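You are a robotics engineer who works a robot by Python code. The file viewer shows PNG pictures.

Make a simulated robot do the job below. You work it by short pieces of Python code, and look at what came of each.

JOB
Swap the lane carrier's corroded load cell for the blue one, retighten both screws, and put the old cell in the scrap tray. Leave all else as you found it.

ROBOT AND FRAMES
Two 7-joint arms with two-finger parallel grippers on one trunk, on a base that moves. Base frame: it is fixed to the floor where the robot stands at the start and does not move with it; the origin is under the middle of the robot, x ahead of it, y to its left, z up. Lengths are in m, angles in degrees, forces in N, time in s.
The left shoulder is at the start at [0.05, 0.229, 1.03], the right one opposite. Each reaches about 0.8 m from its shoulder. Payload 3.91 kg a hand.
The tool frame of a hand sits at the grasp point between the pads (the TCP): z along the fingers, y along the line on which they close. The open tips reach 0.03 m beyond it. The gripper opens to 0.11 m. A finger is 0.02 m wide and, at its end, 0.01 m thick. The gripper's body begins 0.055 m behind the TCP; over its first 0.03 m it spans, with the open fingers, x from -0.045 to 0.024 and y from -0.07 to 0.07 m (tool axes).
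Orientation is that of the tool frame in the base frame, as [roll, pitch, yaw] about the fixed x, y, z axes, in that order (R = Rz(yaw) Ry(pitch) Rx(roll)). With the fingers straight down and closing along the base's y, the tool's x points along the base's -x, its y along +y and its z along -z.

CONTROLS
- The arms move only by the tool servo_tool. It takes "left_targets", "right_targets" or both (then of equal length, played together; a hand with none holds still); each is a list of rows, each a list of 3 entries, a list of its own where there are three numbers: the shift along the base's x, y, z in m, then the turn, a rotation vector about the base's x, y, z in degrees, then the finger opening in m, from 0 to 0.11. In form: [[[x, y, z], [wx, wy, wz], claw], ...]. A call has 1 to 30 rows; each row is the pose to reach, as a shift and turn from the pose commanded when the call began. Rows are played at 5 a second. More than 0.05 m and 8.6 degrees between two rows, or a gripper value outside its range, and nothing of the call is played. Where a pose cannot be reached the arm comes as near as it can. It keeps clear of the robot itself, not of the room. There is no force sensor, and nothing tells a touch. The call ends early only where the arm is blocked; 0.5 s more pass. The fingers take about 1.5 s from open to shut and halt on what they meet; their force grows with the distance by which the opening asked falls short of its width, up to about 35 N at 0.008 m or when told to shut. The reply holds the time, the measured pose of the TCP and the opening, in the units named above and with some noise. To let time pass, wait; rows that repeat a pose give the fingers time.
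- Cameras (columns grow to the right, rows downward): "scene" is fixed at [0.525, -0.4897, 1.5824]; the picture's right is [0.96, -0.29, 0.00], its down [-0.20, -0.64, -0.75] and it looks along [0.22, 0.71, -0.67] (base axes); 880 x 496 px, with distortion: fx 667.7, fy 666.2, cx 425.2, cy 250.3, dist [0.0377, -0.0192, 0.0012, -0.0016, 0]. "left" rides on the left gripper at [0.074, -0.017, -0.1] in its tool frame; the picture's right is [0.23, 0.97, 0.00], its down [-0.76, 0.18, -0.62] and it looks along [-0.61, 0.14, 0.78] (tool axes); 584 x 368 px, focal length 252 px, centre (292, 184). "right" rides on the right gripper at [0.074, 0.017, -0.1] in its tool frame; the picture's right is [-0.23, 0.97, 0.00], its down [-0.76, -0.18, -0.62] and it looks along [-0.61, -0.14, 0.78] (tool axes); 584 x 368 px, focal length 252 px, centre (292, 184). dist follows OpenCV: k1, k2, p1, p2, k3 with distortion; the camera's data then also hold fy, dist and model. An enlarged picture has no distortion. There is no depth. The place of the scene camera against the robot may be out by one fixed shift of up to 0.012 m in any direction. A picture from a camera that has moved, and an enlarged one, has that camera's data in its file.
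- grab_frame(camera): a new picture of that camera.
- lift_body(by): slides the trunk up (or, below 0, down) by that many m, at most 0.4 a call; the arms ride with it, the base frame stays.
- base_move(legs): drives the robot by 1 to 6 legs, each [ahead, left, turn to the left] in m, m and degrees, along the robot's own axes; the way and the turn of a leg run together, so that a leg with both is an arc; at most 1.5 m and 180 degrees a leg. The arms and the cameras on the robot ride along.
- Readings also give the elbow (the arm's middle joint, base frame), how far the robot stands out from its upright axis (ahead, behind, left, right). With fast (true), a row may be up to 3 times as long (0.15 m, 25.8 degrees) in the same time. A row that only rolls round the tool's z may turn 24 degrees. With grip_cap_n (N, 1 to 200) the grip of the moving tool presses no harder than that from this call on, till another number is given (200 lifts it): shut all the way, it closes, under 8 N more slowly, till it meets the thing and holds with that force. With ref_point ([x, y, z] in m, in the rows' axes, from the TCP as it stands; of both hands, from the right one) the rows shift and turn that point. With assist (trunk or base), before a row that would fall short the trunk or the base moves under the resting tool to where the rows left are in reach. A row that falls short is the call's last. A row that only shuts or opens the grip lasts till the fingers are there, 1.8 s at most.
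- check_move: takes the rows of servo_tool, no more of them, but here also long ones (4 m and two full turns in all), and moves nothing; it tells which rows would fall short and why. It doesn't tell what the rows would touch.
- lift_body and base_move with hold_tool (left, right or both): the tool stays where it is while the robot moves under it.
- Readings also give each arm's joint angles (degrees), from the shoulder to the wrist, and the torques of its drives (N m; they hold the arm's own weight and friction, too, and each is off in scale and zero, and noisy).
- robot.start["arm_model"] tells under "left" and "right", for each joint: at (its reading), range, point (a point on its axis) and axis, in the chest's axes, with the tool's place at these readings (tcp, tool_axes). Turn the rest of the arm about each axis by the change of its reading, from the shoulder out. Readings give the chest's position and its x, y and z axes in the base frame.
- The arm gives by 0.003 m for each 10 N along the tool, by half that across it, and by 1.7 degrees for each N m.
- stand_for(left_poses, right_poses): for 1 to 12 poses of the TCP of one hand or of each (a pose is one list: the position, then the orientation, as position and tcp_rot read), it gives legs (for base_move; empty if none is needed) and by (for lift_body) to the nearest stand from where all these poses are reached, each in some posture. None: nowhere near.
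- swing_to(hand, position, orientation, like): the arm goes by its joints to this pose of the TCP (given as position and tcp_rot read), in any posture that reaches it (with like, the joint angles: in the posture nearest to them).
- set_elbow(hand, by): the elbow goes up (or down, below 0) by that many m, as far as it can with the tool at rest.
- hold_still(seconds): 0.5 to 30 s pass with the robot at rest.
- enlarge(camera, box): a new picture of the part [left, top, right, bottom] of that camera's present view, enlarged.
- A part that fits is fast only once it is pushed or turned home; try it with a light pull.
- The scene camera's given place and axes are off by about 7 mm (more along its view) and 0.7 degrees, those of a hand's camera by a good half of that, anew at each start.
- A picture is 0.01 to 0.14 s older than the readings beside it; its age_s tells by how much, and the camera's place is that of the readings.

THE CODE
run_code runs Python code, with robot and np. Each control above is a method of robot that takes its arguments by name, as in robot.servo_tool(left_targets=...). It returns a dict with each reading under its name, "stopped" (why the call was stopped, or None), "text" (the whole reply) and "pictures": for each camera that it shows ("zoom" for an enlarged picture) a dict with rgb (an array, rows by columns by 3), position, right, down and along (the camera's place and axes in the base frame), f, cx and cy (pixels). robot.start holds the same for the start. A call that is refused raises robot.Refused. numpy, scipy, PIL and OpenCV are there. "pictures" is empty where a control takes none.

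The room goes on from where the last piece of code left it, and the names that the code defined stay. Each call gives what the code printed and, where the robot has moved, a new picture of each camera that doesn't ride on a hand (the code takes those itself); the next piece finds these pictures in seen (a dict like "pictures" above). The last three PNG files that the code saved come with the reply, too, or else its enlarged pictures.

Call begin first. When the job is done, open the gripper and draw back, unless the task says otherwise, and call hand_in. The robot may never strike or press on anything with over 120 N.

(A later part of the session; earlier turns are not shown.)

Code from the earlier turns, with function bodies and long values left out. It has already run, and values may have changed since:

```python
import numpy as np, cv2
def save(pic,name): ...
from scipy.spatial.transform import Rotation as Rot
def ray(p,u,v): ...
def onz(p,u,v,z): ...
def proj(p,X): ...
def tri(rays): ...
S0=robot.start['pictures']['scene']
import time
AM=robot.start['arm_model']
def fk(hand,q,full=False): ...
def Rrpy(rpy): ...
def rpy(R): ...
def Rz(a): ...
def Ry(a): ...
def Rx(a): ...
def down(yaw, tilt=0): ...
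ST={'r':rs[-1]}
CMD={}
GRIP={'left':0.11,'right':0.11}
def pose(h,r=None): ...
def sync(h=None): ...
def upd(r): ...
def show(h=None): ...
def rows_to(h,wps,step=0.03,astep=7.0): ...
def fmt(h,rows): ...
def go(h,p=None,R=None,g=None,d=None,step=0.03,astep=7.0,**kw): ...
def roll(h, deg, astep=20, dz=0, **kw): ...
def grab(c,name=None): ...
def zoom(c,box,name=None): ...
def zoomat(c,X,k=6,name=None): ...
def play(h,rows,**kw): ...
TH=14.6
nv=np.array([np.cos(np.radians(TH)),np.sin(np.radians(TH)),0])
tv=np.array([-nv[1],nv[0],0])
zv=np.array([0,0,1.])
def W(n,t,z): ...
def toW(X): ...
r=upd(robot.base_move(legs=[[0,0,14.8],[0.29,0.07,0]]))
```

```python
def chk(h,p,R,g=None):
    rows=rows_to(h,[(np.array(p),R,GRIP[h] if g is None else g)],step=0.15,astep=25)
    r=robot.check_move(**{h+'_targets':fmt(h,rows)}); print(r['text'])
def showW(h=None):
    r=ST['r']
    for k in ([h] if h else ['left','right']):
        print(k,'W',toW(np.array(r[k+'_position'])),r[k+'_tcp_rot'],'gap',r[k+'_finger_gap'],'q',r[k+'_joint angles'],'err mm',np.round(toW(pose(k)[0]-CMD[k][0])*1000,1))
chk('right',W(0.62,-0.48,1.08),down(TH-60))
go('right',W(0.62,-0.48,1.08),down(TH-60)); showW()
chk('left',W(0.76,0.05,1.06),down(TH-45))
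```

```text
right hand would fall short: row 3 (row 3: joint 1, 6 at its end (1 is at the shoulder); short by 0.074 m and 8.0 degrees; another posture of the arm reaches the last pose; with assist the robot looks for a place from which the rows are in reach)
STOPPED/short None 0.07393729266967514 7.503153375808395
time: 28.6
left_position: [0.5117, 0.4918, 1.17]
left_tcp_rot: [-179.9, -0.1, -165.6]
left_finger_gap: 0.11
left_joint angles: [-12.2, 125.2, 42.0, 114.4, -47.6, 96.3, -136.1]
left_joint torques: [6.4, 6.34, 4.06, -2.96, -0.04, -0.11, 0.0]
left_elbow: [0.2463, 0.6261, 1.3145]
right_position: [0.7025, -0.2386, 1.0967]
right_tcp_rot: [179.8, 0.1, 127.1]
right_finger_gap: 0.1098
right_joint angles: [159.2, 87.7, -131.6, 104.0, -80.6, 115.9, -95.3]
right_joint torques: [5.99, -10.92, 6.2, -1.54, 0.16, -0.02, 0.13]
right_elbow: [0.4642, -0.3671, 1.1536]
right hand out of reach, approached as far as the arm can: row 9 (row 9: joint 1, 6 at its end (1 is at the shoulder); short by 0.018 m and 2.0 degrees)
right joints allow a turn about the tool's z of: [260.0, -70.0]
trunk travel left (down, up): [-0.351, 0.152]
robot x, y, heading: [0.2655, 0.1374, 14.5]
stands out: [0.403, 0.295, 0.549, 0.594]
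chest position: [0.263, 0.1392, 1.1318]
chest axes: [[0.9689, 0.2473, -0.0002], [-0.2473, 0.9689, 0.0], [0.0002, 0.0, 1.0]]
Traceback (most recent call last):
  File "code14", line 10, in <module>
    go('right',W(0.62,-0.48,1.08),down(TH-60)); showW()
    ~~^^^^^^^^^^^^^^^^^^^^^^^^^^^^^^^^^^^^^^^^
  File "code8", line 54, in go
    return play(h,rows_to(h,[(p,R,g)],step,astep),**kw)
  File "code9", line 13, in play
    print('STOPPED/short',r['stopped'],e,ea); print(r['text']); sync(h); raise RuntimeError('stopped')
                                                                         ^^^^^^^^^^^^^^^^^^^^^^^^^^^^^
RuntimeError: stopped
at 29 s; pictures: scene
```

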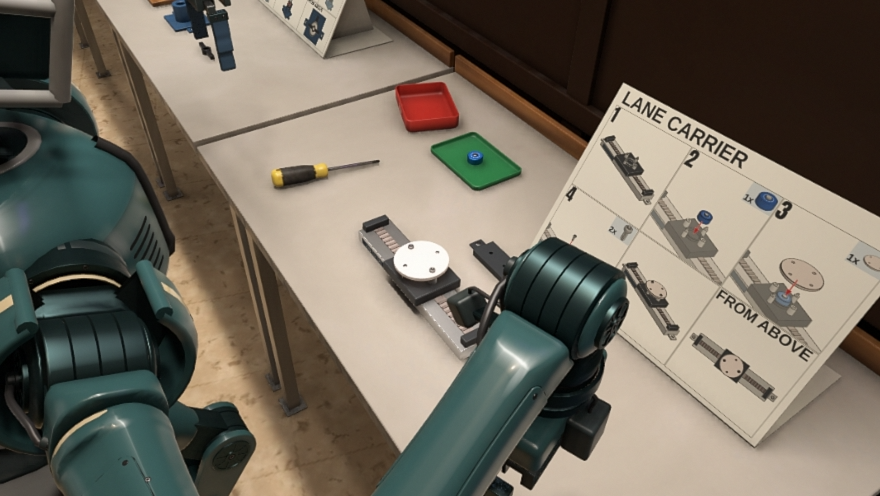

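```python
from scipy.optimize import least_squares
def chest(r=None):
    r=r or ST['r']; return np.array(r['chest position']),np.array(r['chest axes']).T
def ik(h,p,R,q0,ch=None,w=0.02):
    c,A=ch or chest(); pc=A.T@(p-c); Rc=A.T@R
    rg=np.array(AM[h]['range']); mid=rg.mean(1); half=(rg[:,1]-rg[:,0])/2
    def f(q):
        P,RR=fk(h,q)
        return np.r_[(P-pc)*100,Rot.from_matrix(RR@Rc.T).as_rotvec()*30,w*(((q-mid)/half)**4)*10]
    s=least_squares(f,np.clip(q0,rg[:,0]+1,rg[:,1]-1),bounds=(rg[:,0],rg[:,1]),max_nfev=60,x_scale=30)
    q=s.x; e=np.linalg.norm(s.fun[:6]); m=np.minimum(q-rg[:,0],rg[:,1]-q)
    P,RR,pts,ax=fk(h,q,True)
    return q,e,m.min(),toW(c+A@pts[3])
seeds={'left':[[-8,128,45,107,-41,104,-137],[120,40,80,90,60,100,100],[80,60,0,90,0,60,0],[120,40,-80,90,-60,100,-100],[60,80,-60,90,-60,90,0],[60,80,60,90,60,90,0],[0,110,45,90,120,-90,40]],
       'right':[[115,27,-78,92,-64,110,-107],[-8,128,45,107,-41,104,-137],[80,60,0,90,0,60,0],[-8,128,-45,107,41,104,137],[60,80,-60,90,-60,90,0],[60,80,60,90,60,90,0],[115,27,-78,92,120,-100,70]]}
def iks(h,p,R,ch=None):
    out=[]
    for s in seeds[h]:
        q,e,m,el=ik(h,p,R,np.array(s,float),ch)
        if e<0.1 and not any(np.abs(q-o[0]).max()<10 for o in out): out.append((q,m,el))
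    return out
c,A=chest()
t0=time.time()
for dz in [0,0.12]:
  for h,p,R in [('right',W(0.757,0.008,1.09),down(TH)),('left',W(0.757,0.008,0.94),down(TH-45)),('left',W(0.757,0.008,0.94),down(TH)),('left',W(0.72,0.36,0.90),down(TH))]:
    print(dz,h,toW(p))
    for q,m,el in iks(h,p,R,(c+dz*zv,A)): print('   ',np.round(q),round(m),el)
print(time.time()-t0)
```

```text
0 right [0.757 0.008 1.09 ]
    [ 120.   20. -104.   86.  -62.   89. -118.] 26 [ 0.5994 -0.2481  1.276 ]
    [ 118.   20. -102.   86.  116.  -91.   63.] 24 [ 0.6031 -0.2501  1.2679]
0 left [0.757 0.008 0.94 ]
    [  96.    2.  -98.   76.  -82.   84. -152.] 20 [0.6499 0.2873 1.1598]
0 left [0.757 0.008 0.94 ]
    [  97.    2. -101.   75.  -80.   82. -107.] 25 [0.649  0.2859 1.1683]
0 left [0.72 0.36 0.9 ]
    [ -52.  132.   32.  109.  -73.   57. -137.] 14 [0.5218 0.5208 1.2489]
    [127. -23. 147. 109.  62.  46. 124.] 0 [0.5824 0.1848 1.2914]
    [  90.   63.  -97.  109.  -93.   83. -133.] 32 [0.5015 0.5629 1.1284]
    [-52. 132.  31. 109. 107. -57.  43.] 14 [0.5221 0.5201 1.2497]
0.12 right [0.757 0.008 1.09 ]
    [ 104.   22. -103.   92.  -78.   82. -112.] 33 [ 0.6257 -0.2601  1.3163]
    [ 102.   22. -101.   92.  101.  -83.   68.] 32 [ 0.6265 -0.2612  1.3108]
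0.12 left [0.757 0.008 0.94 ]
    [  81.    0. -101.   71.  -95.   77. -153.] 19 [0.6465 0.2786 1.2004]
0.12 left [0.757 0.008 0.94 ]
    [  80.    1.  -99.   70.  -97.   78. -108.] 24 [0.6456 0.2796 1.1947]
0.12 left [0.72 0.36 0.9 ]
    [ -66.  147.   18.  102.  -71.   32. -136.] 0 [0.589  0.4611 1.3411]
    [107. -21. 147. 101.  79.  38. 114.] 0 [0.6252 0.1944 1.3224]
    [  71.   59.  -95.  101. -105.   71. -134.] 38 [0.5102 0.5502 1.1907]
    [-66. 147.  18. 101. 109. -32.  44.] 0 [0.5891 0.4609 1.3412]
7.0443315505981445
at 29 s; pictures: none, as the robot has not moved
```

```python
upd(robot.lift_body(by=0.08)); sync(); showW()
pL=W(0.66,0.30,1.15); RL=down(TH+10)
q,e,m,el=ik('left',pL,RL,np.array([90,40,-100,90,-80,85,-110.])); print(q,e,m,el)
try:
    r=upd(robot.swing_to(hand='left',position=pL.tolist(),orientation=rpy(RL).tolist(),like=q.tolist())); print(r['text'])
    sync()
except robot.Refused as ex: print(ex)
```

```text
left W [0.6187 0.3467 1.2482] [-180.0, -0.1, -165.6] gap 0.11 q [-12.3, 125.1, 42.0, 114.6, -47.8, 96.2, -136.0] err mm [0. 0. 0.]
right W [ 0.6199 -0.409   1.1743] [180.0, 0.0, 127.0] gap 0.1098 q [159.4, 87.9, -132.0, 104.2, -80.8, 115.7, -95.2] err mm [0. 0. 0.]
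[ 124.7351   57.7595 -105.2199  118.8652  -67.1983   94.0956 -110.2651] 0.0006458305102673756 20.90440370725848 [0.4936 0.5486 1.3108]
time: 35.0
left_position: [0.5627, 0.4569, 1.149]
left_tcp_rot: [-180.0, 0.1, -155.3]
left_finger_gap: 0.11
left_joint angles: [120.6, 58.2, -100.5, 118.9, -68.6, 96.0, -109.2]
left_joint torques: [9.0, -2.15, 5.23, -1.47, 0.02, -0.05, -0.01]
left_elbow: [0.3417, 0.6594, 1.3018]
right_position: [0.703, -0.239, 1.1768]
right_tcp_rot: [179.9, 0.0, 127.0]
right_finger_gap: 0.1098
right_joint angles: [150.2, 88.1, -122.5, 104.1, -81.1, 116.1, -95.2]
right_joint torques: [5.86, -10.17, 6.49, -1.24, 0.25, 0.06, 0.12]
right_elbow: [0.4667, -0.3631, 1.2291]
trunk travel left (down, up): [-0.431, 0.072]
robot x, y, heading: [0.2654, 0.1374, 14.5]
stands out: [0.417, 0.295, 0.546, 0.593]
chest position: [0.2616, 0.1395, 1.2131]
chest axes: [[0.9689, 0.2473, 0.0001], [-0.2473, 0.9689, 0.0], [-0.0001, 0.0, 1.0]]
at 35 s; pictures: scene
```

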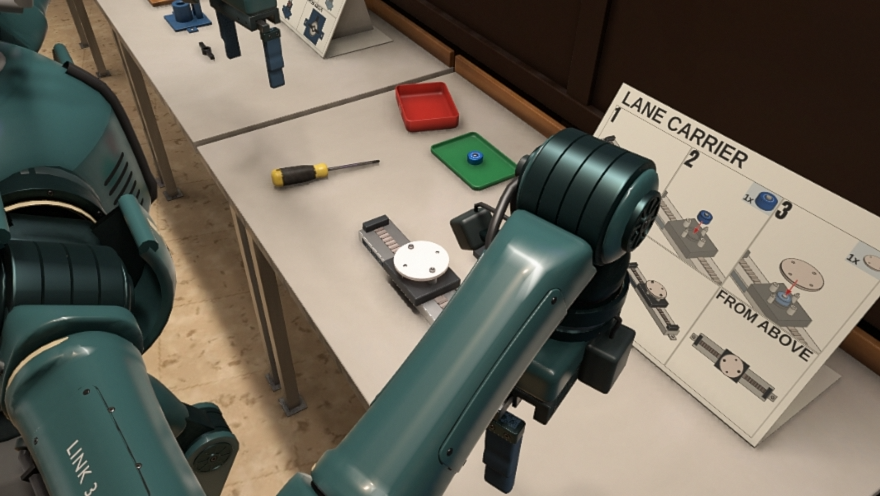

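```python
go('right',W(0.64,-0.43,1.03)); showW('right')
go('left',W(0.757,0.02,1.05),down(TH)); showW('left')
A1=grab('left','a.png')
PL=W(0.757,0.008,0.927)
Z1=zoomat('left',PL,3,'b.png')
```

```text
right W [ 0.6413 -0.428   1.0295] [180.0, 0.0, 127.0] gap 0.1098 q [133.3, 93.5, -130.3, 104.8, -91.6, 93.4, -100.6] err mm [ 1.3  2.  -0.5]
left W [0.7577 0.0178 1.0523] [179.7, -0.2, -165.4] gap 0.11 q [102.3, 3.0, -101.3, 76.2, -75.3, 83.1, -108.6] err mm [ 0.7 -2.2  2.3]
at 39 s; pictures: scene, a.png, b.png
```

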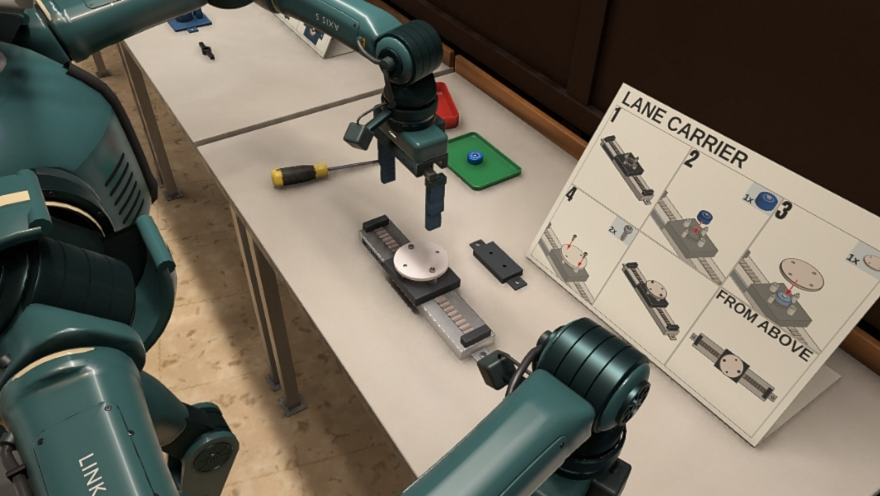

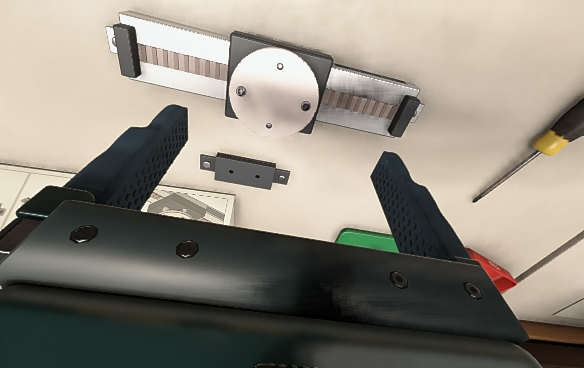

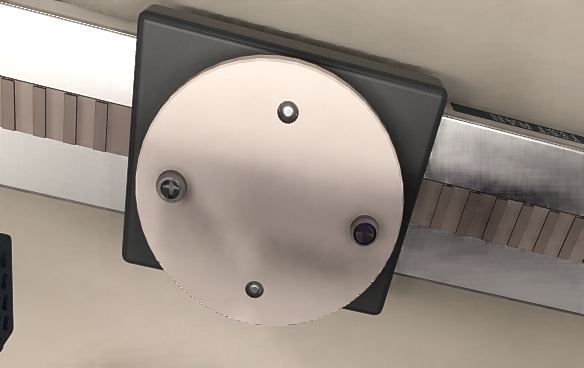

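```python
def zoomat(c,X,k=6,name=None,p=None):
    p=p or grab(c); u,v=proj(p,X); H,W_=p['rgb'].shape[:2]; w,h=W_/k/2,H/k/2
    u=np.clip(u,w,W_-w);v=np.clip(v,h,H-h)
    return zoom(c,[u-w,v-h,u+w,v+h],name)
def montage(ims,name,cols=3):
    ims=[i['rgb'] if isinstance(i,dict) else i for i in ims]
    H=max(i.shape[0] for i in ims);Wd=max(i.shape[1] for i in ims); rows=(len(ims)+cols-1)//cols
    M=np.zeros((rows*H,cols*Wd,3),np.uint8)
    for k,i in enumerate(ims): M[k//cols*H:k//cols*H+i.shape[0],k%cols*Wd:k%cols*Wd+i.shape[1]]=i
    save(M,name)
SZ=zoomat('scene',PL,6)
print(tri([ray(Z1,288,112),ray(S0,405,265.5)]),tri([ray(Z1,254,289),ray(S0,437,252)]))
views=[]
for (n,t,z,yaw,tilt) in [(0.757,0.01,1.0,0,0),(0.74,0.03,1.0,-35,0),(0.757,0.01,1.0,45,0),(0.757,0.01,1.0,90,0),(0.757,0.02,1.03,135,0),(0.757,0.01,1.0,180,0),(0.757,0.03,1.0,225,0),(0.757,0.03,1.06,180,0),(0.757,0.03,1.06,90,0)]:
    go('left',W(n,t,z),down(TH+yaw,tilt),astep=8); upd(robot.hold_still(seconds=0.5)); showW('left')
    f=grab('left'); zz=zoomat('left',PL,2.8 if z<1.02 else 3.5,p=f)
    views.append((pose('left'),f,zz))
montage([v[2] for v in views],'a.png')
```

```text
(array([0.7085, 0.1888, 0.9288]), [np.float64(0.004565943955001316), np.float64(0.004565943955001606)]) (array([0.7598, 0.2011, 0.9319]), [np.float64(0.0040617578368724785), np.float64(0.004061757836872369)])
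left W [0.7573 0.0089 1.0004] [179.8, -0.1, -165.4] gap 0.11 q [97.6, 0.8, -105.0, 74.7, -78.4, 77.9, -108.1] err mm [ 0.3 -1.1  0.4]
left W [0.7415 0.029  1.0008] [179.8, 0.1, 159.5] gap 0.11 q [97.2, 6.0, -103.5, 83.3, -81.4, 78.3, -139.2] err mm [ 1.5 -1.   0.8]
left W [0.7581 0.0082 1.001 ] [179.8, 0.0, -120.6] gap 0.11 q [99.5, 0.4, -107.2, 74.7, -75.8, 76.5, -63.8] err mm [ 1.1 -1.8  1. ]
left W [0.7563 0.0094 1.001 ] [-179.8, 0.0, -75.5] gap 0.11 q [101.5, 0.0, -110.6, 75.6, -73.2, 73.4, -18.8] err mm [-0.7 -0.6  1. ]
left W [0.7569 0.0203 1.0326] [-179.8, -0.2, -30.7] gap 0.11 q [108.4, 1.3, -113.0, 77.7, -66.5, 73.0, 24.2] err mm [-0.1  0.3  2.6]
left W [0.7586 0.0089 1.0015] [-179.9, -0.1, 14.7] gap 0.11 q [107.7, -2.9, -118.7, 74.8, -63.5, 68.1, 68.2] err mm [ 1.6 -1.1  1.5]
left W [0.7571 0.0296 1.0015] [-180.0, -0.1, 59.5] gap 0.11 q [112.2, -1.9, -125.2, 78.9, -57.8, 62.6, 110.8] err mm [ 0.1 -0.4  1.5]
left W [0.7592 0.0305 1.0606] [-180.0, -0.2, 14.3] gap 0.11 q [113.4, 2.3, -115.4, 78.8, -61.2, 72.7, 66.8] err mm [2.2 0.5 0.6]
left W [0.7586 0.0296 1.0609] [-179.9, -0.2, -75.5] gap 0.11 q [106.9, 4.6, -105.9, 78.4, -70.2, 79.6, -20.2] err mm [ 1.6 -0.4  0.9]
at 60 s; pictures: scene, a.png
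```

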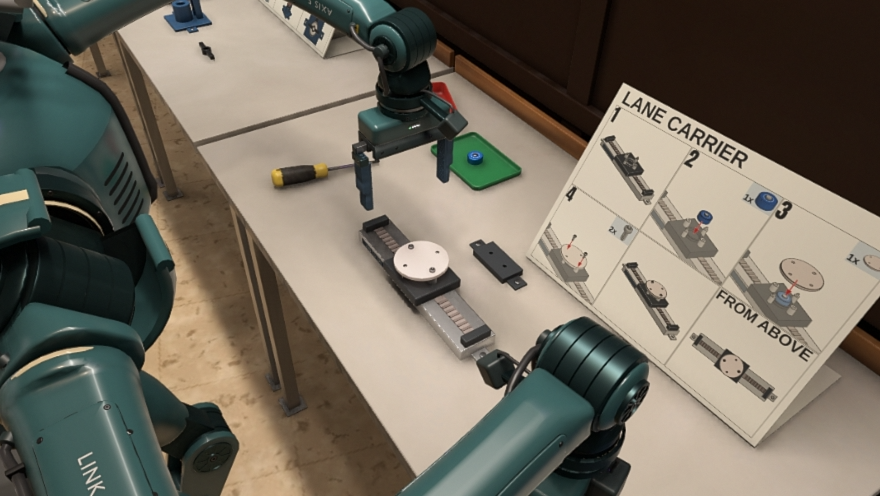

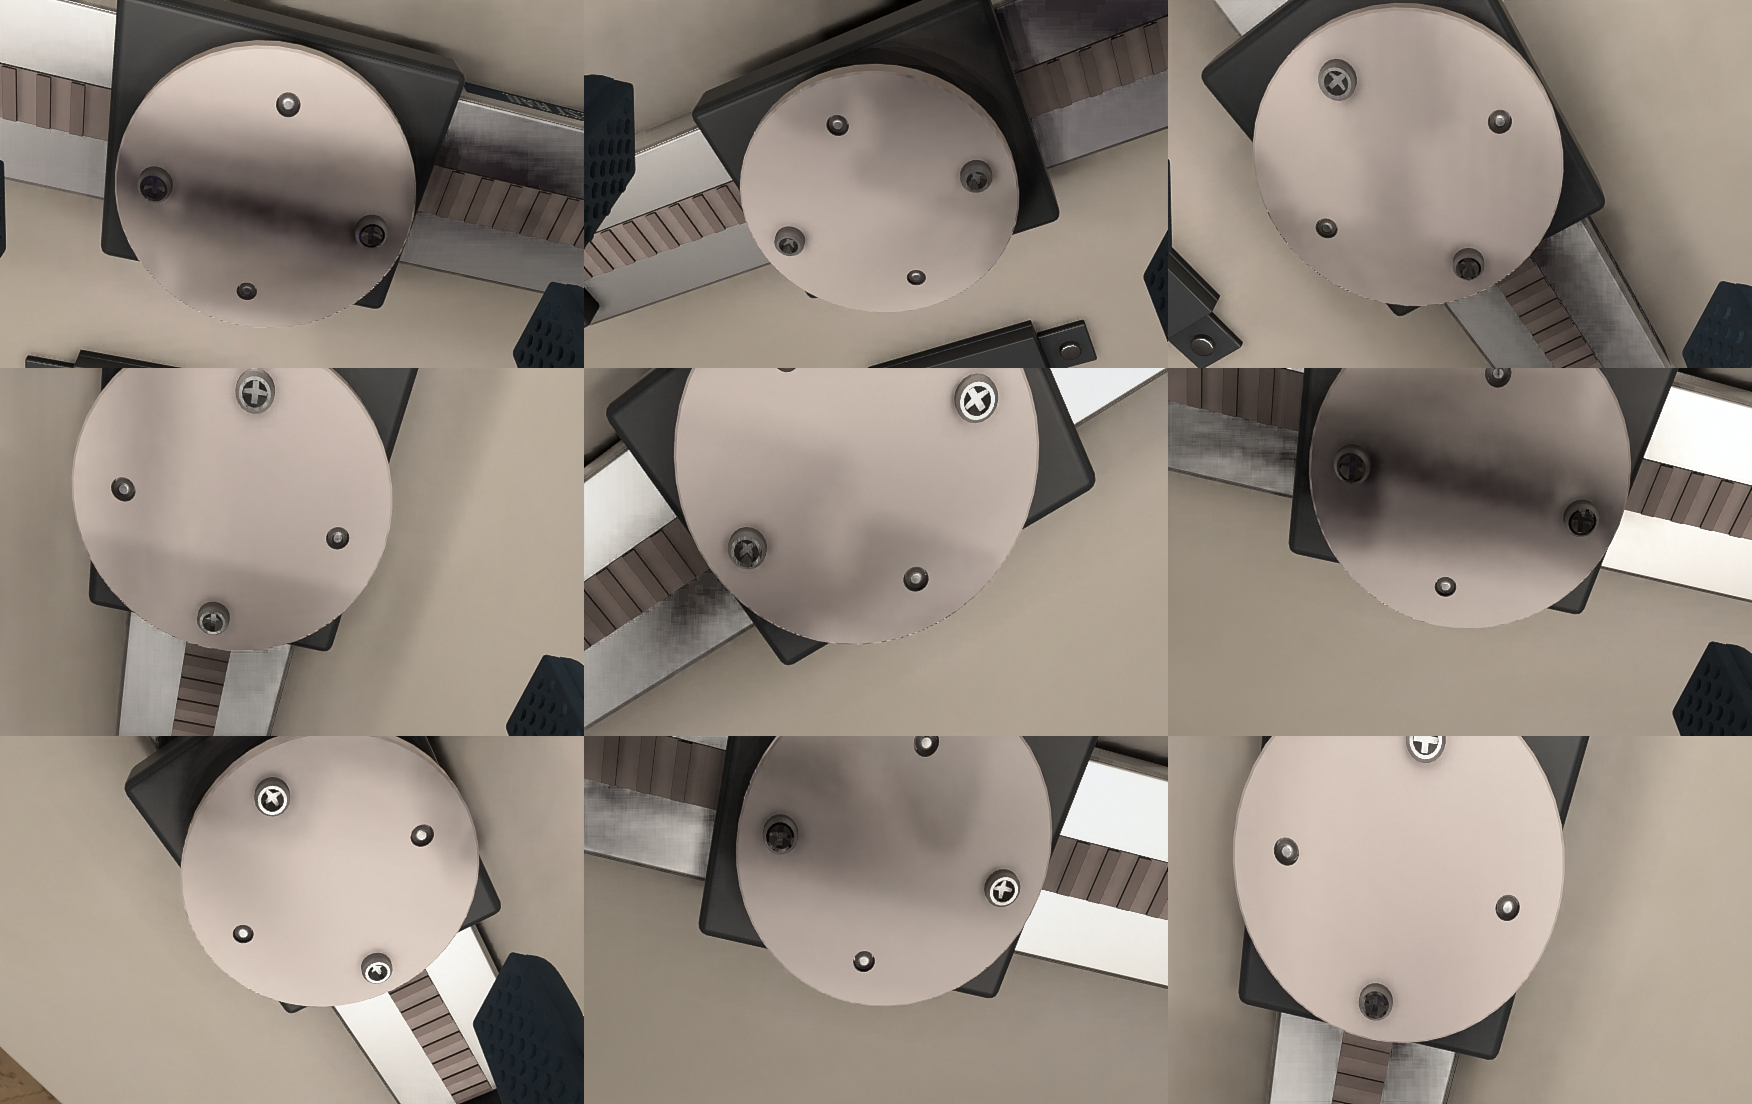

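```python
views2=[]
for (n,t,z,yaw,tilt) in [(0.757,0.03,1.0,90,-25),(0.757,0.03,1.0,90,15),(0.74,0.02,1.0,0,30),(0.72,0.02,1.0,0,50)]:
    go('left',W(n,t,z),down(TH+yaw,tilt),astep=8); upd(robot.hold_still(seconds=0.5)); showW('left')
    f=grab('left'); zz=zoomat('left',PL,2.2,p=f)
    views2.append((pose('left'),f,zz))
montage([v[2] for v in views2],'a.png',2)
go('left',W(0.70,0.22,1.03),down(TH))
fing=[]
for g in [0.11,0.06,0.03,0.0]:
    go('left',g=g); upd(robot.hold_still(seconds=0.5))
    zz=zoom('left',[150,60,430,236]) if g>0.1 else zoom('left',[200,80,380,194])
    fing.append((pose('left'),ST['r']['left_finger_gap'],zz)); print(ST['r']['left_finger_gap'])
montage([v[2] for v in fing],'b.png',2)
```

```text
left W [0.756  0.0297 1.0033] [-179.9, -25.0, -75.5] gap 0.11 q [94.7, 19.3, -102.8, 90.3, -75.6, 55.5, -23.7] err mm [-1.  -0.3  3.3]
left W [0.7562 0.0305 1.0008] [-180.0, 14.8, -75.4] gap 0.11 q [103.4, -6.3, -114.1, 69.6, -72.7, 85.6, -19.3] err mm [-0.8  0.5  0.8]
left W [0.7409 0.019  1.0001] [179.8, 29.7, -165.5] gap 0.11 q [111.8, 0.2, -119.2, 101.7, -105.0, 63.8, -72.9] err mm [ 0.9 -1.   0.1]
left W [0.721  0.0194 1.001 ] [179.8, 49.8, -165.8] gap 0.11 q [113.7, -7.4, -124.9, 111.9, -126.8, 74.4, -47.3] err mm [ 1.  -0.6  1. ]
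0.11
0.0593
0.0296
0.0
at 75 s; pictures: scene, a.png, b.png
```

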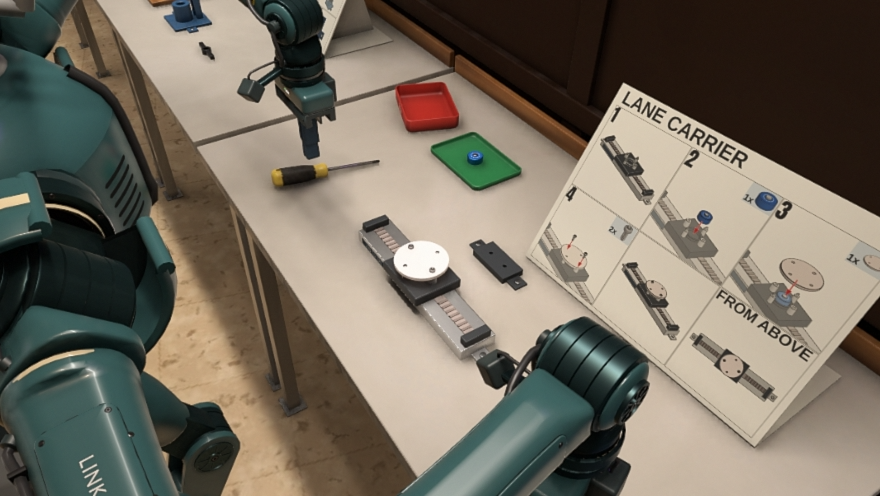

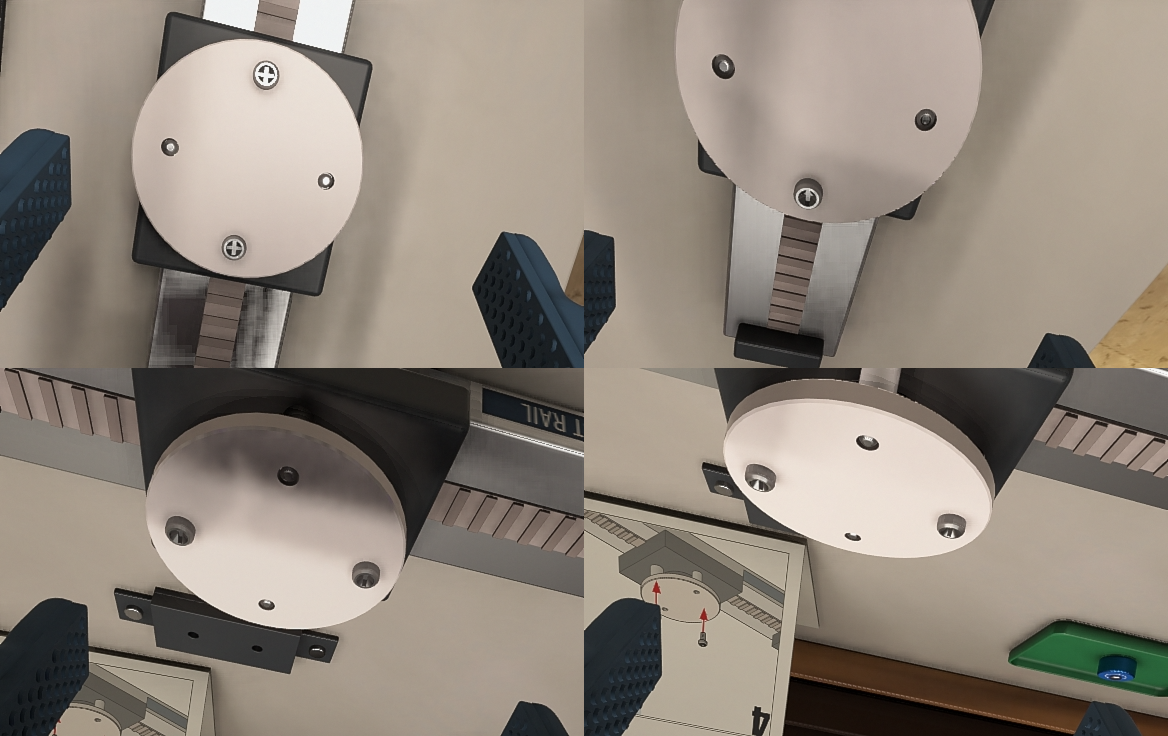

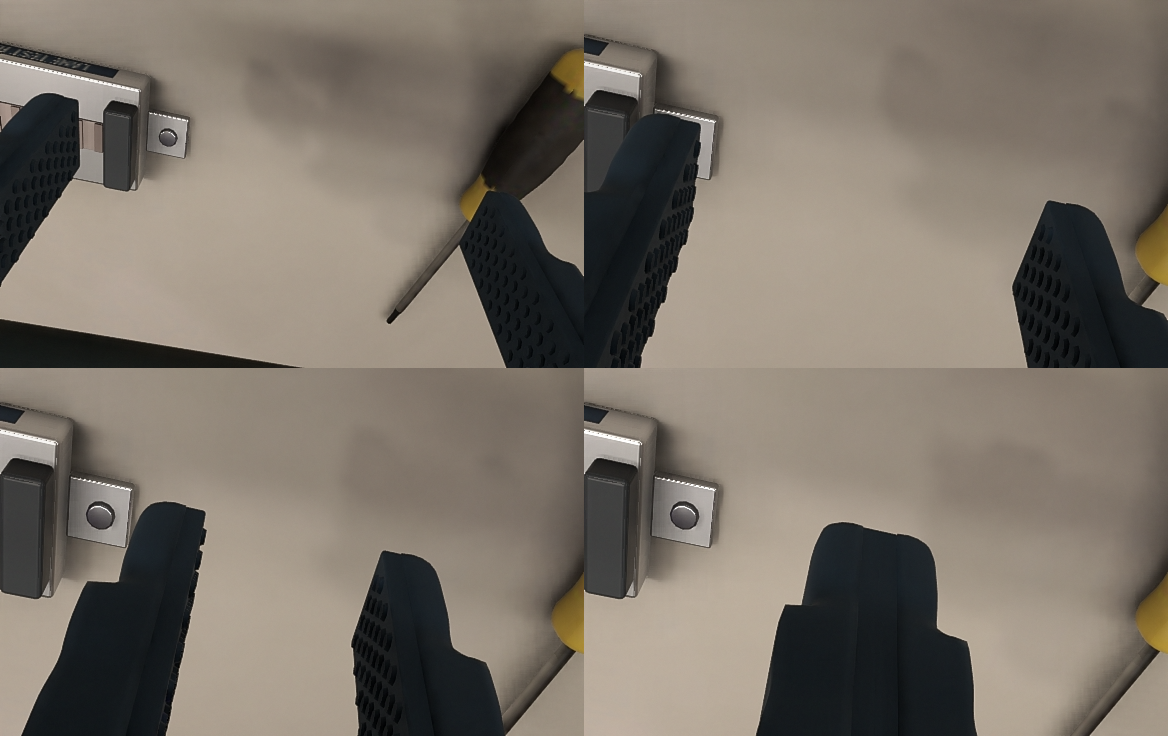

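```python
obs=[ # view, dict
(views[0],dict(P1=(288,104),P2=(246.5,291),SA=(153,187),SB=(371,236))),
(views[1],dict(P1=(837.5,125),P2=(916,277),SA=(789,243),SB=(976,179))),
(views[2],dict(P1=(1499.5,121),P2=(1326.5,228),SA=(1336,81),SB=(1468,267))),
(views[3],dict(P1=(337.5,538),P2=(123,489),SA=(255,392),SB=(213,620))),
(views[4],dict(P1=(916,578.5),SA=(977,400),SB=(746,550))),
(views[5],dict(P1=(1445,586),SA=(1582,522),SB=(1351,468))),
(views[6],dict(P1=(242.5,933.5),P2=(422,835),SA=(376.5,970),SB=(272,799))),
(views[7],dict(P1=(864,961),P2=(926,743.5),SA=(1002,890),SB=(779,836))),
(views[8],dict(P1=(1507,908),P2=(1286,851),SB=(1375,1003))),
(views2[0],dict(P1=(326,180.5),P2=(170,147),SA=(266,74.5),SB=(234,247.5))),
(views2[1],dict(P1=(925.5,119.5),P2=(723,66),SB=(807.5,197.5))),
(views2[2],dict(P1=(288,475.5),P2=(266,604.5),SA=(178,535),SB=(365,579))),
(views2[3],dict(P1=(867.5,442),P2=(852,537),SA=(759,483),SB=(950.5,531.5))),
]
fobs=[(0,-1,1,(78,100)),(0,-1,-1,(79,166)),(0,1,1,(488,191)),(0,1,-1,(460,243)),(1,-1,1,(700,124)),(1,1,1,(1049,201)),(1,1,-1,(1013,288)),(2,-1,1,(205,511)),(2,1,1,(384,550)),(2,1,-1,(352,644))]
def camR(p): return np.array([p['right'],p['down'],p['along']]).T
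# nominal mount from the pictures
ms=[(v[0][1].T@(v[2]['position']-v[0][0]),v[0][1].T@camR(v[2])) for v in views+views2]
print(np.mean([m[0] for m in ms],0),np.std([m[0] for m in ms],0))
MT={'left':(np.mean([m[0] for m in ms],0),Rot.from_matrix([m[1] for m in ms]).mean().as_matrix())}
print(MT, [round(np.degrees(Rot.from_matrix(m[1]@MT['left'][1].T).magnitude()),3) for m in ms])
names=['P1','P2','SA','SB']
def pj(z,Xc): return np.array([z['cx']+z['f']*Xc[0]/Xc[2],z['cy']+z['f']*Xc[1]/Xc[2]])
def res(x,verbose=False):
    t=MT['left'][0]+x[:3]; Rm=Rot.from_rotvec(x[3:6]).as_matrix()@MT['left'][1]
    pts=x[6:18].reshape(4,3); ft=x[18:21]; nu=x[21:].reshape(-1,6); out=[]
    for (v,d),n in zip(obs,nu):
        p,R=v[0]; p=p+n[:3]; R=Rot.from_rotvec(n[3:]).as_matrix()@R
        for k,uv in d.items():
            Xc=Rm.T@(R.T@(pts[names.index(k)]-p)-t)
            out+=list((pj(v[2],Xc)-np.array([uv[0]%584,uv[1]%368]))/1.0)
    for i,sy,sx,uv in fobs:
        X=np.array([sx*ft[0],sy*(fing[i][1]/2+ft[1]),ft[2]])
        out+=list((pj(fing[i][2],Rm.T@(X-t))-np.array([uv[0]%584,uv[1]%368]))/1.5)
    if verbose: print(np.round(out,1))
    return np.r_[out,(nu[:,:3]/0.0006).ravel(),(nu[:,3:]/np.radians(0.1)).ravel(),x[:3]/0.005,x[3:6]/np.radians(0.5)]
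x0=np.r_[np.zeros(6),np.tile(PL,4),0.01,0,0.03,np.zeros(6*len(obs))]
s=least_squares(res,x0,x_scale=0.001); x=s.x; res(x,True)
print('mount',x[:3]*1000,np.degrees(x[3:6]),'finger',x[18:21]); PT={k:x[6+3*i:9+3*i] for i,k in enumerate(names)}
for k in names: print(k,toW(PT[k]))
print(np.round(x[21:].reshape(-1,6)*[1000,1000,1000,57.3,57.3,57.3],2))
print(np.sqrt(np.diag(np.linalg.inv(s.jac.T@s.jac)))[:21]*1000)
MC={'left':(MT['left'][0]+x[:3],Rot.from_rotvec(x[3:6]).as_matrix()@MT['left'][1])}
```

```text
[ 0.0738 -0.0173 -0.0999] [0.0007 0.0009 0.0005]
{'left': (array([ 0.0738, -0.0173, -0.0999]), array([[ 0.2275, -0.7619, -0.6064],
       [ 0.9738,  0.1779,  0.1417],
       [-0.0001, -0.6228,  0.7824]]))} [np.float64(0.108), np.float64(0.125), np.float64(0.079), np.float64(0.064), np.float64(0.136), np.float64(0.12), np.float64(0.162), np.float64(0.09), np.float64(0.067), np.float64(0.148), np.float64(0.07), np.float64(0.075), np.float64(0.193)]
[-0.4  0.7 -0.4  0.3  0.3  0.2  0.  -1.1 -0.2 -0.7 -0.2 -0.3 -0.5  0.5
  0.2 -0.   0.3 -0.  -0.2 -0.1  0.3  0.3  0.1  0.   0.1 -0.5  0.2 -0.3
  0.2  0.1 -0.6  0.9 -0.4 -0.3 -0.2 -0.2  0.5  0.4 -0.   0.9 -0.4 -0.2
  0.4 -0.6  0.2 -0.6 -0.3  0.3  0.2  0.4  0.3  0.  -0.7 -0.2 -0.6 -0.1
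  0.2  0.2  0.9  0.5  0.3 -0.6  0.1 -0.  -0.2  0.7 -0.   0.1 -0.2 -0.3
  0.1 -0.6 -0.3  0.5  0.4 -0.3 -0.2  0.1 -0.4 -0.6  0.3  0.2 -0.1  0.5
  0.1 -0.4  0.4  0.6  0.1  0.6  0.6 -0.2  0.2 -0.3 -0.2 -0.5 -0.5  0.2
  0.   1.3  0.6 -0.6 -0.4  1.   0.2  0.1 -0.3 -0.6 -0.6  0.2 -0.3  0.3
  0.   0.4  1.  -1.8]
mount [-0.3162  3.931   2.4611] [ 0.3726 -0.5419 -0.109 ] finger [0.0099 0.001  0.03  ]
P1 [0.7414 0.0053 0.9195]
P2 [0.7973 0.0054 0.9198]
SA [ 0.7695 -0.0246  0.9227]
SB [0.7694 0.0353 0.923 ]
[[ 0.57 -0.45 -0.06 -0.03 -0.02  0.02]
 [-0.89 -0.65 -0.2  -0.03  0.04 -0.02]
 [-0.55  0.57  0.08  0.02  0.02 -0.  ]
 [ 0.05  0.04  0.16  0.01 -0.   -0.01]
 [ 0.23  0.11 -0.18  0.01 -0.01  0.02]
 [-0.05  0.04 -0.   -0.    0.01 -0.01]
 [ 0.43 -0.3  -0.02 -0.01 -0.02 -0.01]
 [-0.81 -0.23  0.09 -0.01  0.05 -0.01]
 [-0.24 -0.17  0.13 -0.01  0.01  0.01]
 [ 0.61 -0.13  0.22 -0.01 -0.03 -0.  ]
 [ 0.71 -0.7  -0.4  -0.03 -0.03  0.  ]
 [ 0.16  1.17  0.62  0.06 -0.02  0.  ]
 [-0.2   0.7  -0.45  0.02  0.03  0.02]]
[0.7025 0.5219 1.1939 2.6734 3.8013 2.9568 0.2256 0.2273 0.7674 0.3473
 0.2336 0.7979 0.286  0.3046 0.7755 0.232  0.235  0.7743 0.1323 0.2018
 0.977 ]
at 75 s; pictures: none, as the robot has not moved
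```

```python
def picpose(c,p):
    t,Rm=MT[c]; R=camR(p)@Rm.T; R=Rot.from_matrix(R).as_matrix(); return np.array(p['position'])-R@t,R
obs_bak=obs
for v,d in obs_bak: print(np.round((v[1]['position']-v[2]['position'])*1000,2),np.round(toW(picpose('left',v[2])[0]-v[0][0])*1000,2),np.round(toW(picpose('left',v[2])[0]),4))
obs=[((picpose('left',v[2]),v[1],v[2]),d) for v,d in obs_bak]
s=least_squares(res,x0,x_scale=0.001); x2=s.x; print(s.cost)
print('mount',x2[:3]*1000,np.degrees(x2[3:6]),'finger',x2[18:21])
for i,k in enumerate(names): print(k,toW(x2[6+3*i:9+3*i]))
print(np.round(x2[21:].reshape(-1,6)*[1000,1000,1000,57.3,57.3,57.3],2))
```

```text
[0. 0. 0.] [ 0.3  -0.24  0.5 ] [0.7576 0.0087 1.0009]
[0. 0. 0.] [ 0.36 -0.56 -0.48] [0.7418 0.0285 1.0003]
[0. 0. 0.] [-1.4   0.02 -0.13] [0.7567 0.0082 1.0009]
[0. 0. 0.] [1.47 0.02 0.79] [0.7578 0.0094 1.0018]
[0. 0. 0.] [-0.01 -1.21 -0.8 ] [0.7569 0.019  1.0318]
[0. 0. 0.] [-0.23  0.6  -0.65] [0.7584 0.0095 1.0009]
[0. 0. 0.] [ 0.83 -0.42 -0.47] [0.7579 0.0292 1.001 ]
[0. 0. 0.] [-1.27 -0.28  0.44] [0.7579 0.0302 1.061 ]
[0. 0. 0.] [1.11 0.36 0.86] [0.7597 0.03   1.0618]
[0. 0. 0.] [ 1.16 -0.38  0.41] [0.7572 0.0293 1.0037]
[0. 0. 0.] [ 0.53 -0.98 -0.69] [0.7567 0.0295 1.0001]
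[0. 0. 0.] [0.83 1.95 0.57] [0.7417 0.0209 1.0007]
[0. 0. 0.] [-0.07  0.38  0.01] [0.7209 0.0198 1.001 ]
26.50282342145957
mount [-0.8533  3.8617  1.7782] [ 0.4036 -0.3333 -0.2048] finger [0.0098 0.001  0.0296]
P1 [0.7418 0.0052 0.9195]
P2 [0.7978 0.0055 0.9197]
SA [ 0.7699 -0.0247  0.9227]
SB [0.7697 0.0353 0.923 ]
[[ 0.5  -0.2  -0.18 -0.02 -0.02  0.01]
 [-0.84 -0.17 -0.05 -0.01  0.02 -0.02]
 [ 1.03  0.81  0.39  0.03 -0.04 -0.  ]
 [-0.93 -0.41 -0.16 -0.01  0.04 -0.01]
 [ 0.05  1.25  0.1   0.07 -0.    0.01]
 [ 0.51 -0.49  0.08 -0.02 -0.01  0.  ]
 [-0.07 -0.22  0.19 -0.02 -0.    0.  ]
 [ 0.36  0.41 -0.25  0.03 -0.02  0.01]
 [-0.88 -0.68 -0.08 -0.04  0.06  0.01]
 [-0.04 -0.14  0.14 -0.01 -0.   -0.02]
 [ 0.2   0.16  0.09  0.   -0.01  0.01]
 [ 0.05 -0.59  0.06 -0.01 -0.01 -0.02]
 [ 0.06  0.26 -0.33  0.01  0.02  0.  ]]
at 75 s; pictures: none, as the robot has not moved
```

```python
def avgpose(a,b): return (a[0]+b[0])/2,Rot.from_matrix([a[1],b[1]]).mean().as_matrix()
obs=[((avgpose(v[0],picpose('left',v[2])),v[1],v[2]),d) for v,d in obs_bak]; obsL=obs; fobsL=fobs; fingL=fing
s=least_squares(res,x0,x_scale=0.001); x=s.x; print(s.cost,x[:3]*1000,np.degrees(x[3:6]),x[18:21])
PT={k:x[6+3*i:9+3*i] for i,k in enumerate(names)}
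for k in names: print(k,toW(PT[k]))
MC={'left':(MT['left'][0]+x[:3],Rot.from_rotvec(x[3:6]).as_matrix()@MT['left'][1])}
def fix(c,p,tp=None):
    q=dict(p); P,R=tp or avgpose(pose(c),picpose(c,p)); t,Rm=MC[c]; Rc=R@Rm
    q.update(position=P+R@t,right=Rc[:,0],down=Rc[:,1],along=Rc[:,2],tcp=(P,R),cam=c); return q
def look(c,X=None,k=3,name=None):
    f=grab(c)
    if c in MC and c!='scene': f=fix(c,f)
    if X is None:
        if name: save(f,name)
        return f
    z=zoomat(c,X,k,name,p=f)
    return fix(c,z) if (c in MC and c!='scene') else z
go('left',W(0.76,0.36,1.04),down(4),g=0.11); upd(robot.hold_still(seconds=.5))
D1=look('left',W(0.77,0.35,0.885),1.5)
go('left',W(0.77,0.36,1.04),down(94)); upd(robot.hold_still(seconds=.5))
D2=look('left',W(0.77,0.35,0.885),1.8)
montage([D1,D2],'a.png',2)
```

```text
19.715399044857673 [-0.5847  3.8959  2.1271] [ 0.3878 -0.4386 -0.1569] [0.0098 0.001  0.0298]
P1 [0.7416 0.0053 0.9195]
P2 [0.7975 0.0054 0.9198]
SA [ 0.7697 -0.0246  0.9227]
SB [0.7695 0.0353 0.923 ]
at 81 s; pictures: scene, a.png
```

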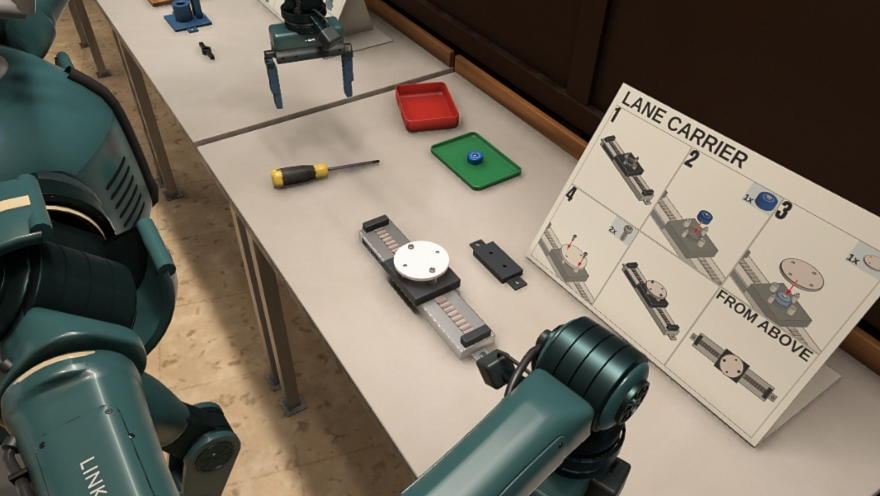

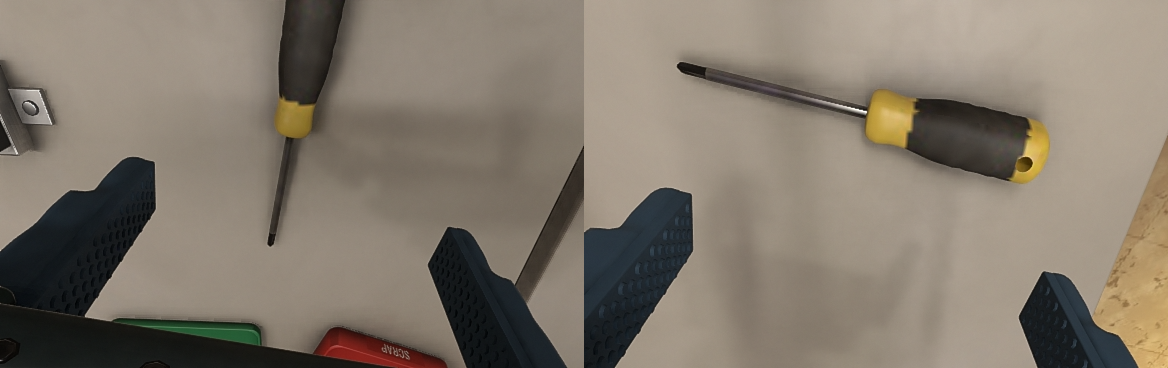

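```python
go('left',W(0.76,0.41,1.0),down(94,35)); upd(robot.hold_still(seconds=.5)); showW('left')
D3=look('left',W(0.77,0.35,0.885),1.5)
go('left',W(0.76,0.36,1.04),down(94));roll('left',-175); upd(robot.hold_still(seconds=.5)); showW('left')
D4=look('left',W(0.77,0.35,0.885),1.8)
roll('left',175);
go('left',W(0.88,0.30,1.02),down(TH,25)); upd(robot.hold_still(seconds=.5)); showW('left')
D5=look('left')
D6=look('left',W(1.02,0.235,0.885),6)
montage([D3,D4,D5,D6],'a.png',2)
SD=zoom('scene',[255,130,400,212],'b.png')
```

```text
left W [0.7579 0.4112 1.0023] [-179.8, 35.0, -86.0] gap 0.1094 q [111.8, 46.0, -128.1, 105.6, -105.7, 90.2, -42.3] err mm [-2.1  1.2  2.3]
left W [0.7583 0.3601 1.0414] [179.8, -0.2, 88.7] gap 0.1094 q [119.0, 52.8, -124.7, 99.9, -75.0, 76.6, 114.6] err mm [-1.7  0.1  1.4]
left W [0.8809 0.2989 1.0188] [-179.9, 25.0, -165.4] gap 0.1094 q [103.7, 41.9, -113.3, 89.4, -99.3, 59.4, -128.0] err mm [ 0.9 -1.1 -1.2]
at 93 s; pictures: scene, a.png, b.png
```

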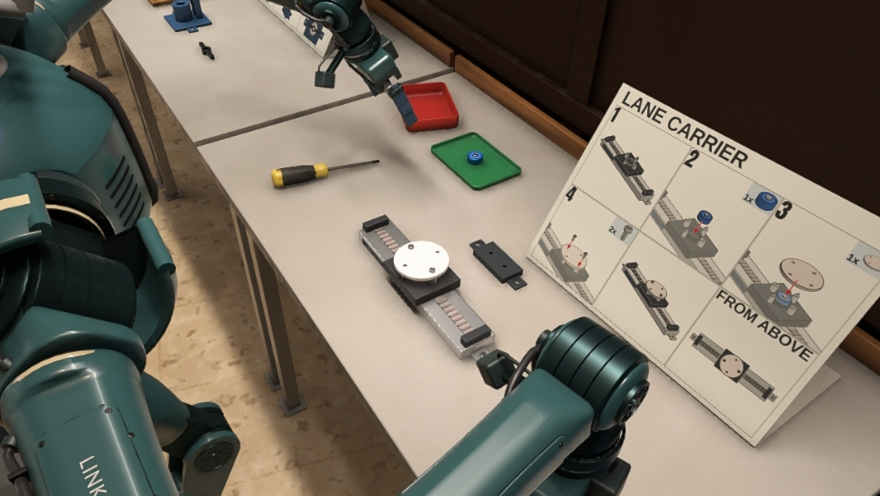

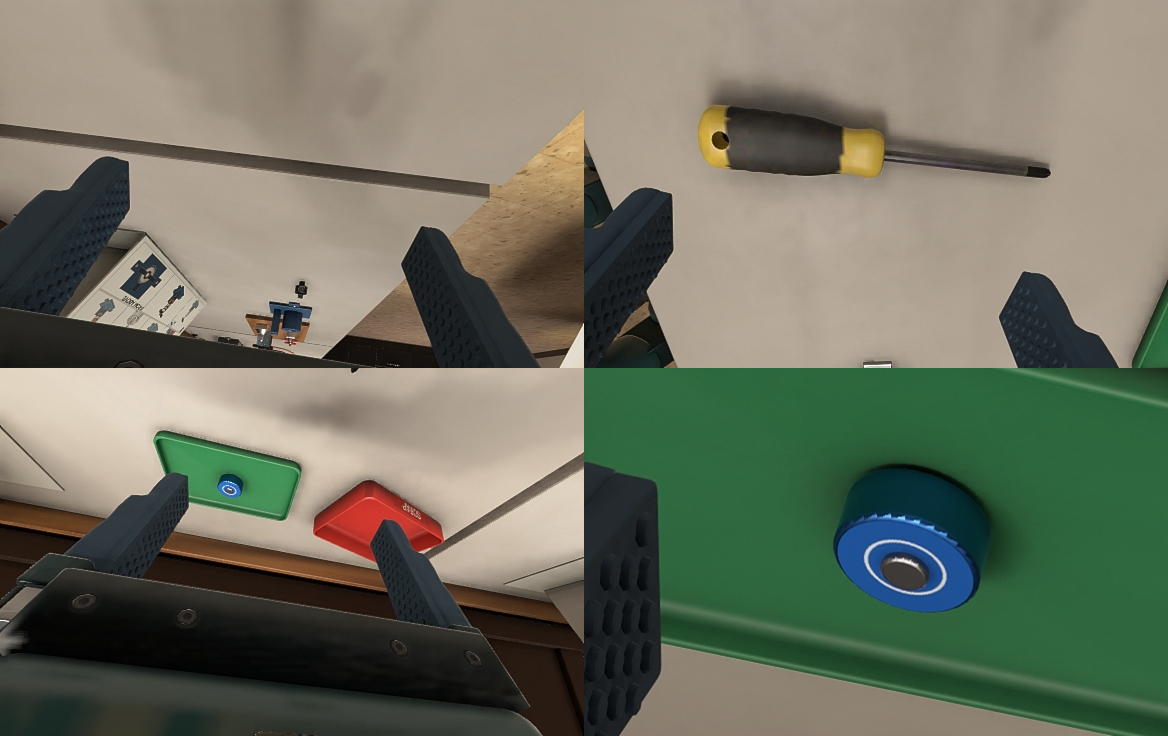

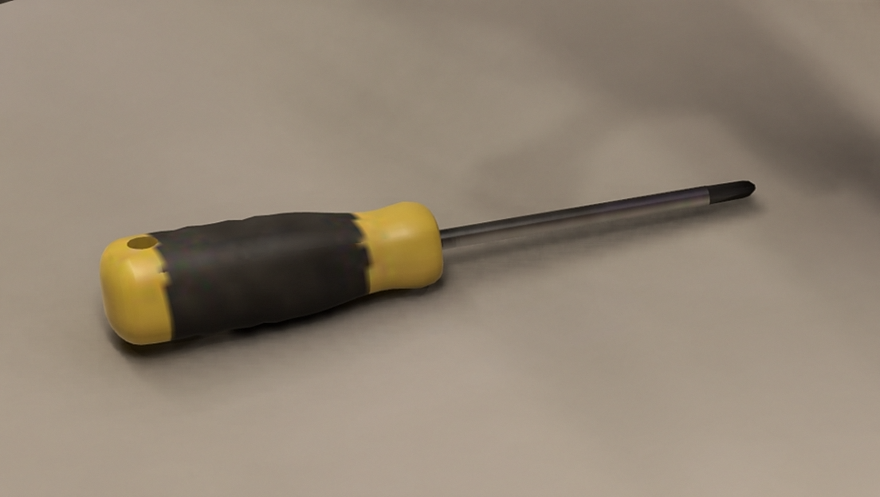

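```python
def T(*a):
    X,e=tri([ray(p,u%p['rgb'].shape[1],v%p['rgb'].shape[0]) for p,u,v in a]); print(toW(X),np.round(np.array(e)*1000,2)); return X
tip0=T((D1,270,246),(D2,677,66),(D4,1050,173))
jun0=T((D2,867,112),(D4,884,155))
end0=T((D2,1048,154),(D4,698,135))
hole0=T((D2,1024,164),(D4,720,140))
print(np.linalg.norm(tip0-jun0),np.linalg.norm(end0-jun0), (tip0-end0)/np.linalg.norm(tip0-end0))
SC=zoom('scene',[375,230,475,300])
sobs=[(SC,(341,108),PT['SB']),(SC,(492,274),PT['SA']),(SC,(299,253),PT['P1']),(SC,(527,157),PT['P2']),(SD,(755,187),tip0),(SD,(142,242),hole0)]
def sfix(p,x):
    q=dict(p); Rc=Rot.from_rotvec(x[3:]).as_matrix()@camR(p); q.update(position=p['position']+x[:3],right=Rc[:,0],down=Rc[:,1],along=Rc[:,2]); return q
def sres(x): return np.r_[np.concatenate([(proj(sfix(p,x),X)-uv)/2 for p,uv,X in sobs]),x[:3]/0.007,x[3:]/np.radians(0.6)]
s=least_squares(sres,np.zeros(6),x_scale=0.001); XS=s.x; print(XS[:3]*1000,np.degrees(XS[3:]),np.round(s.fun,1))
SDf=sfix(SD,XS)
T((D2,867,112),(D4,884,155),(SDf,441,238)); T((D2,1048,154),(D4,698,135),(SDf,103,293))
```

```text
[0.8766 0.3308 0.8641] [0.58 0.35 0.64]
[0.7752 0.3478 0.8689] [0.01 0.01]
[0.6713 0.3647 0.8733] [0.13 0.13]
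[0.6883 0.3658 0.8891] [0.31 0.31]
0.10284439121157335 0.10544087943552229 [ 0.9949  0.0908 -0.044 ]
[ 2.5607 -3.4823  7.2793] [-0.5229 -0.6402  0.1011] [-0.1  0.2 -0.1  1.5 -0.  -1.3  0.3 -0.7  0.6  0.1 -0.7  0.4  0.4 -0.5
  1.  -0.9 -1.1  0.2]
[0.7755 0.3477 0.8702] [0.42 0.51 0.7 ]
[0.673  0.3646 0.8767] [1.05 1.14 1.09]
at 93 s; pictures: 159_zoom.png
```

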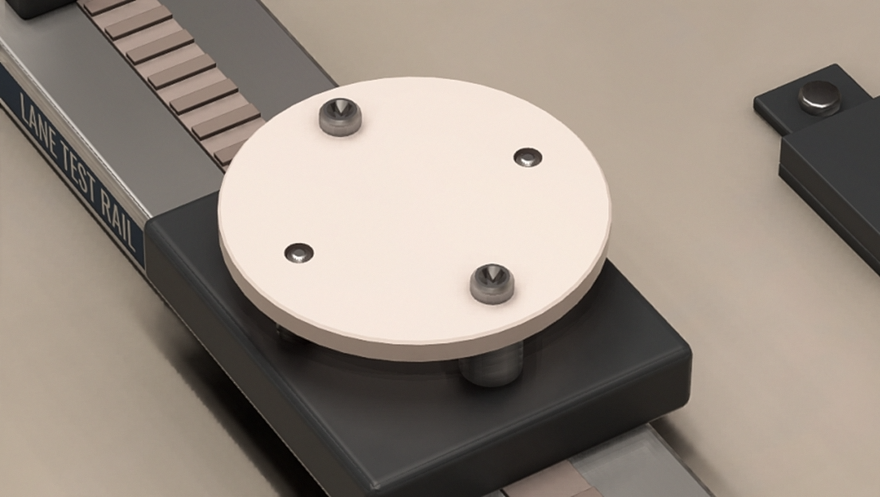

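```python
def look(c,X=None,k=3,name=None):
    F=(lambda p:sfix(p,XS)) if c=='scene' else ((lambda p:fix(c,p)) if c in MC else (lambda p:p))
    f=F(grab(c))
    if X is None:
        if name: save(f,name)
        return f
    return F(zoomat(c,X,k,name,p=f))
S0f=sfix(S0,XS)
T((S0f,197,147),(D3,489.5,184))
ax0=(tip0-(end0+0.002*zv)); ax0/=np.linalg.norm(ax0)
# rectified view about the axis
def ortho(p,o,ex,ey,sx,sy,res=0.0002):
    xs=np.arange(sx[0],sx[1],res); ys=np.arange(sy[1],sy[0],-res)
    X=o[None,None]+xs[None,:,None]*ex+ys[:,None,None]*ey-p['position']
    w=X@p['along']; u=p['cx']+p['f']*(X@p['right'])/w; v=p['cy']+p.get('fy',p['f'])*(X@p['down'])/w
    return cv2.remap(p['rgb'],(u).astype(np.float32),(v).astype(np.float32),cv2.INTER_CUBIC)
ims=[]
for p in [D2,D4,SDf]:
    ey=np.cross(ax0,jun0-p['position']); ey/=np.linalg.norm(ey)
    im=ortho(p,tip0,ax0,ey,(-0.22,0.01),(-0.025,0.025)).copy()
    for k in range(0,23): cv2.line(im,(50*k,0),(50*k,8),(255,0,0),1)
    for y in [25,50,75,125,175,200,225]: im[y,::6]=(255,0,0)
    ims.append(im)
montage(ims,'a.png',1)
```

```text
[0.6002 0.5794 0.8477] [1.63 1.63]
at 93 s; pictures: a.png
```

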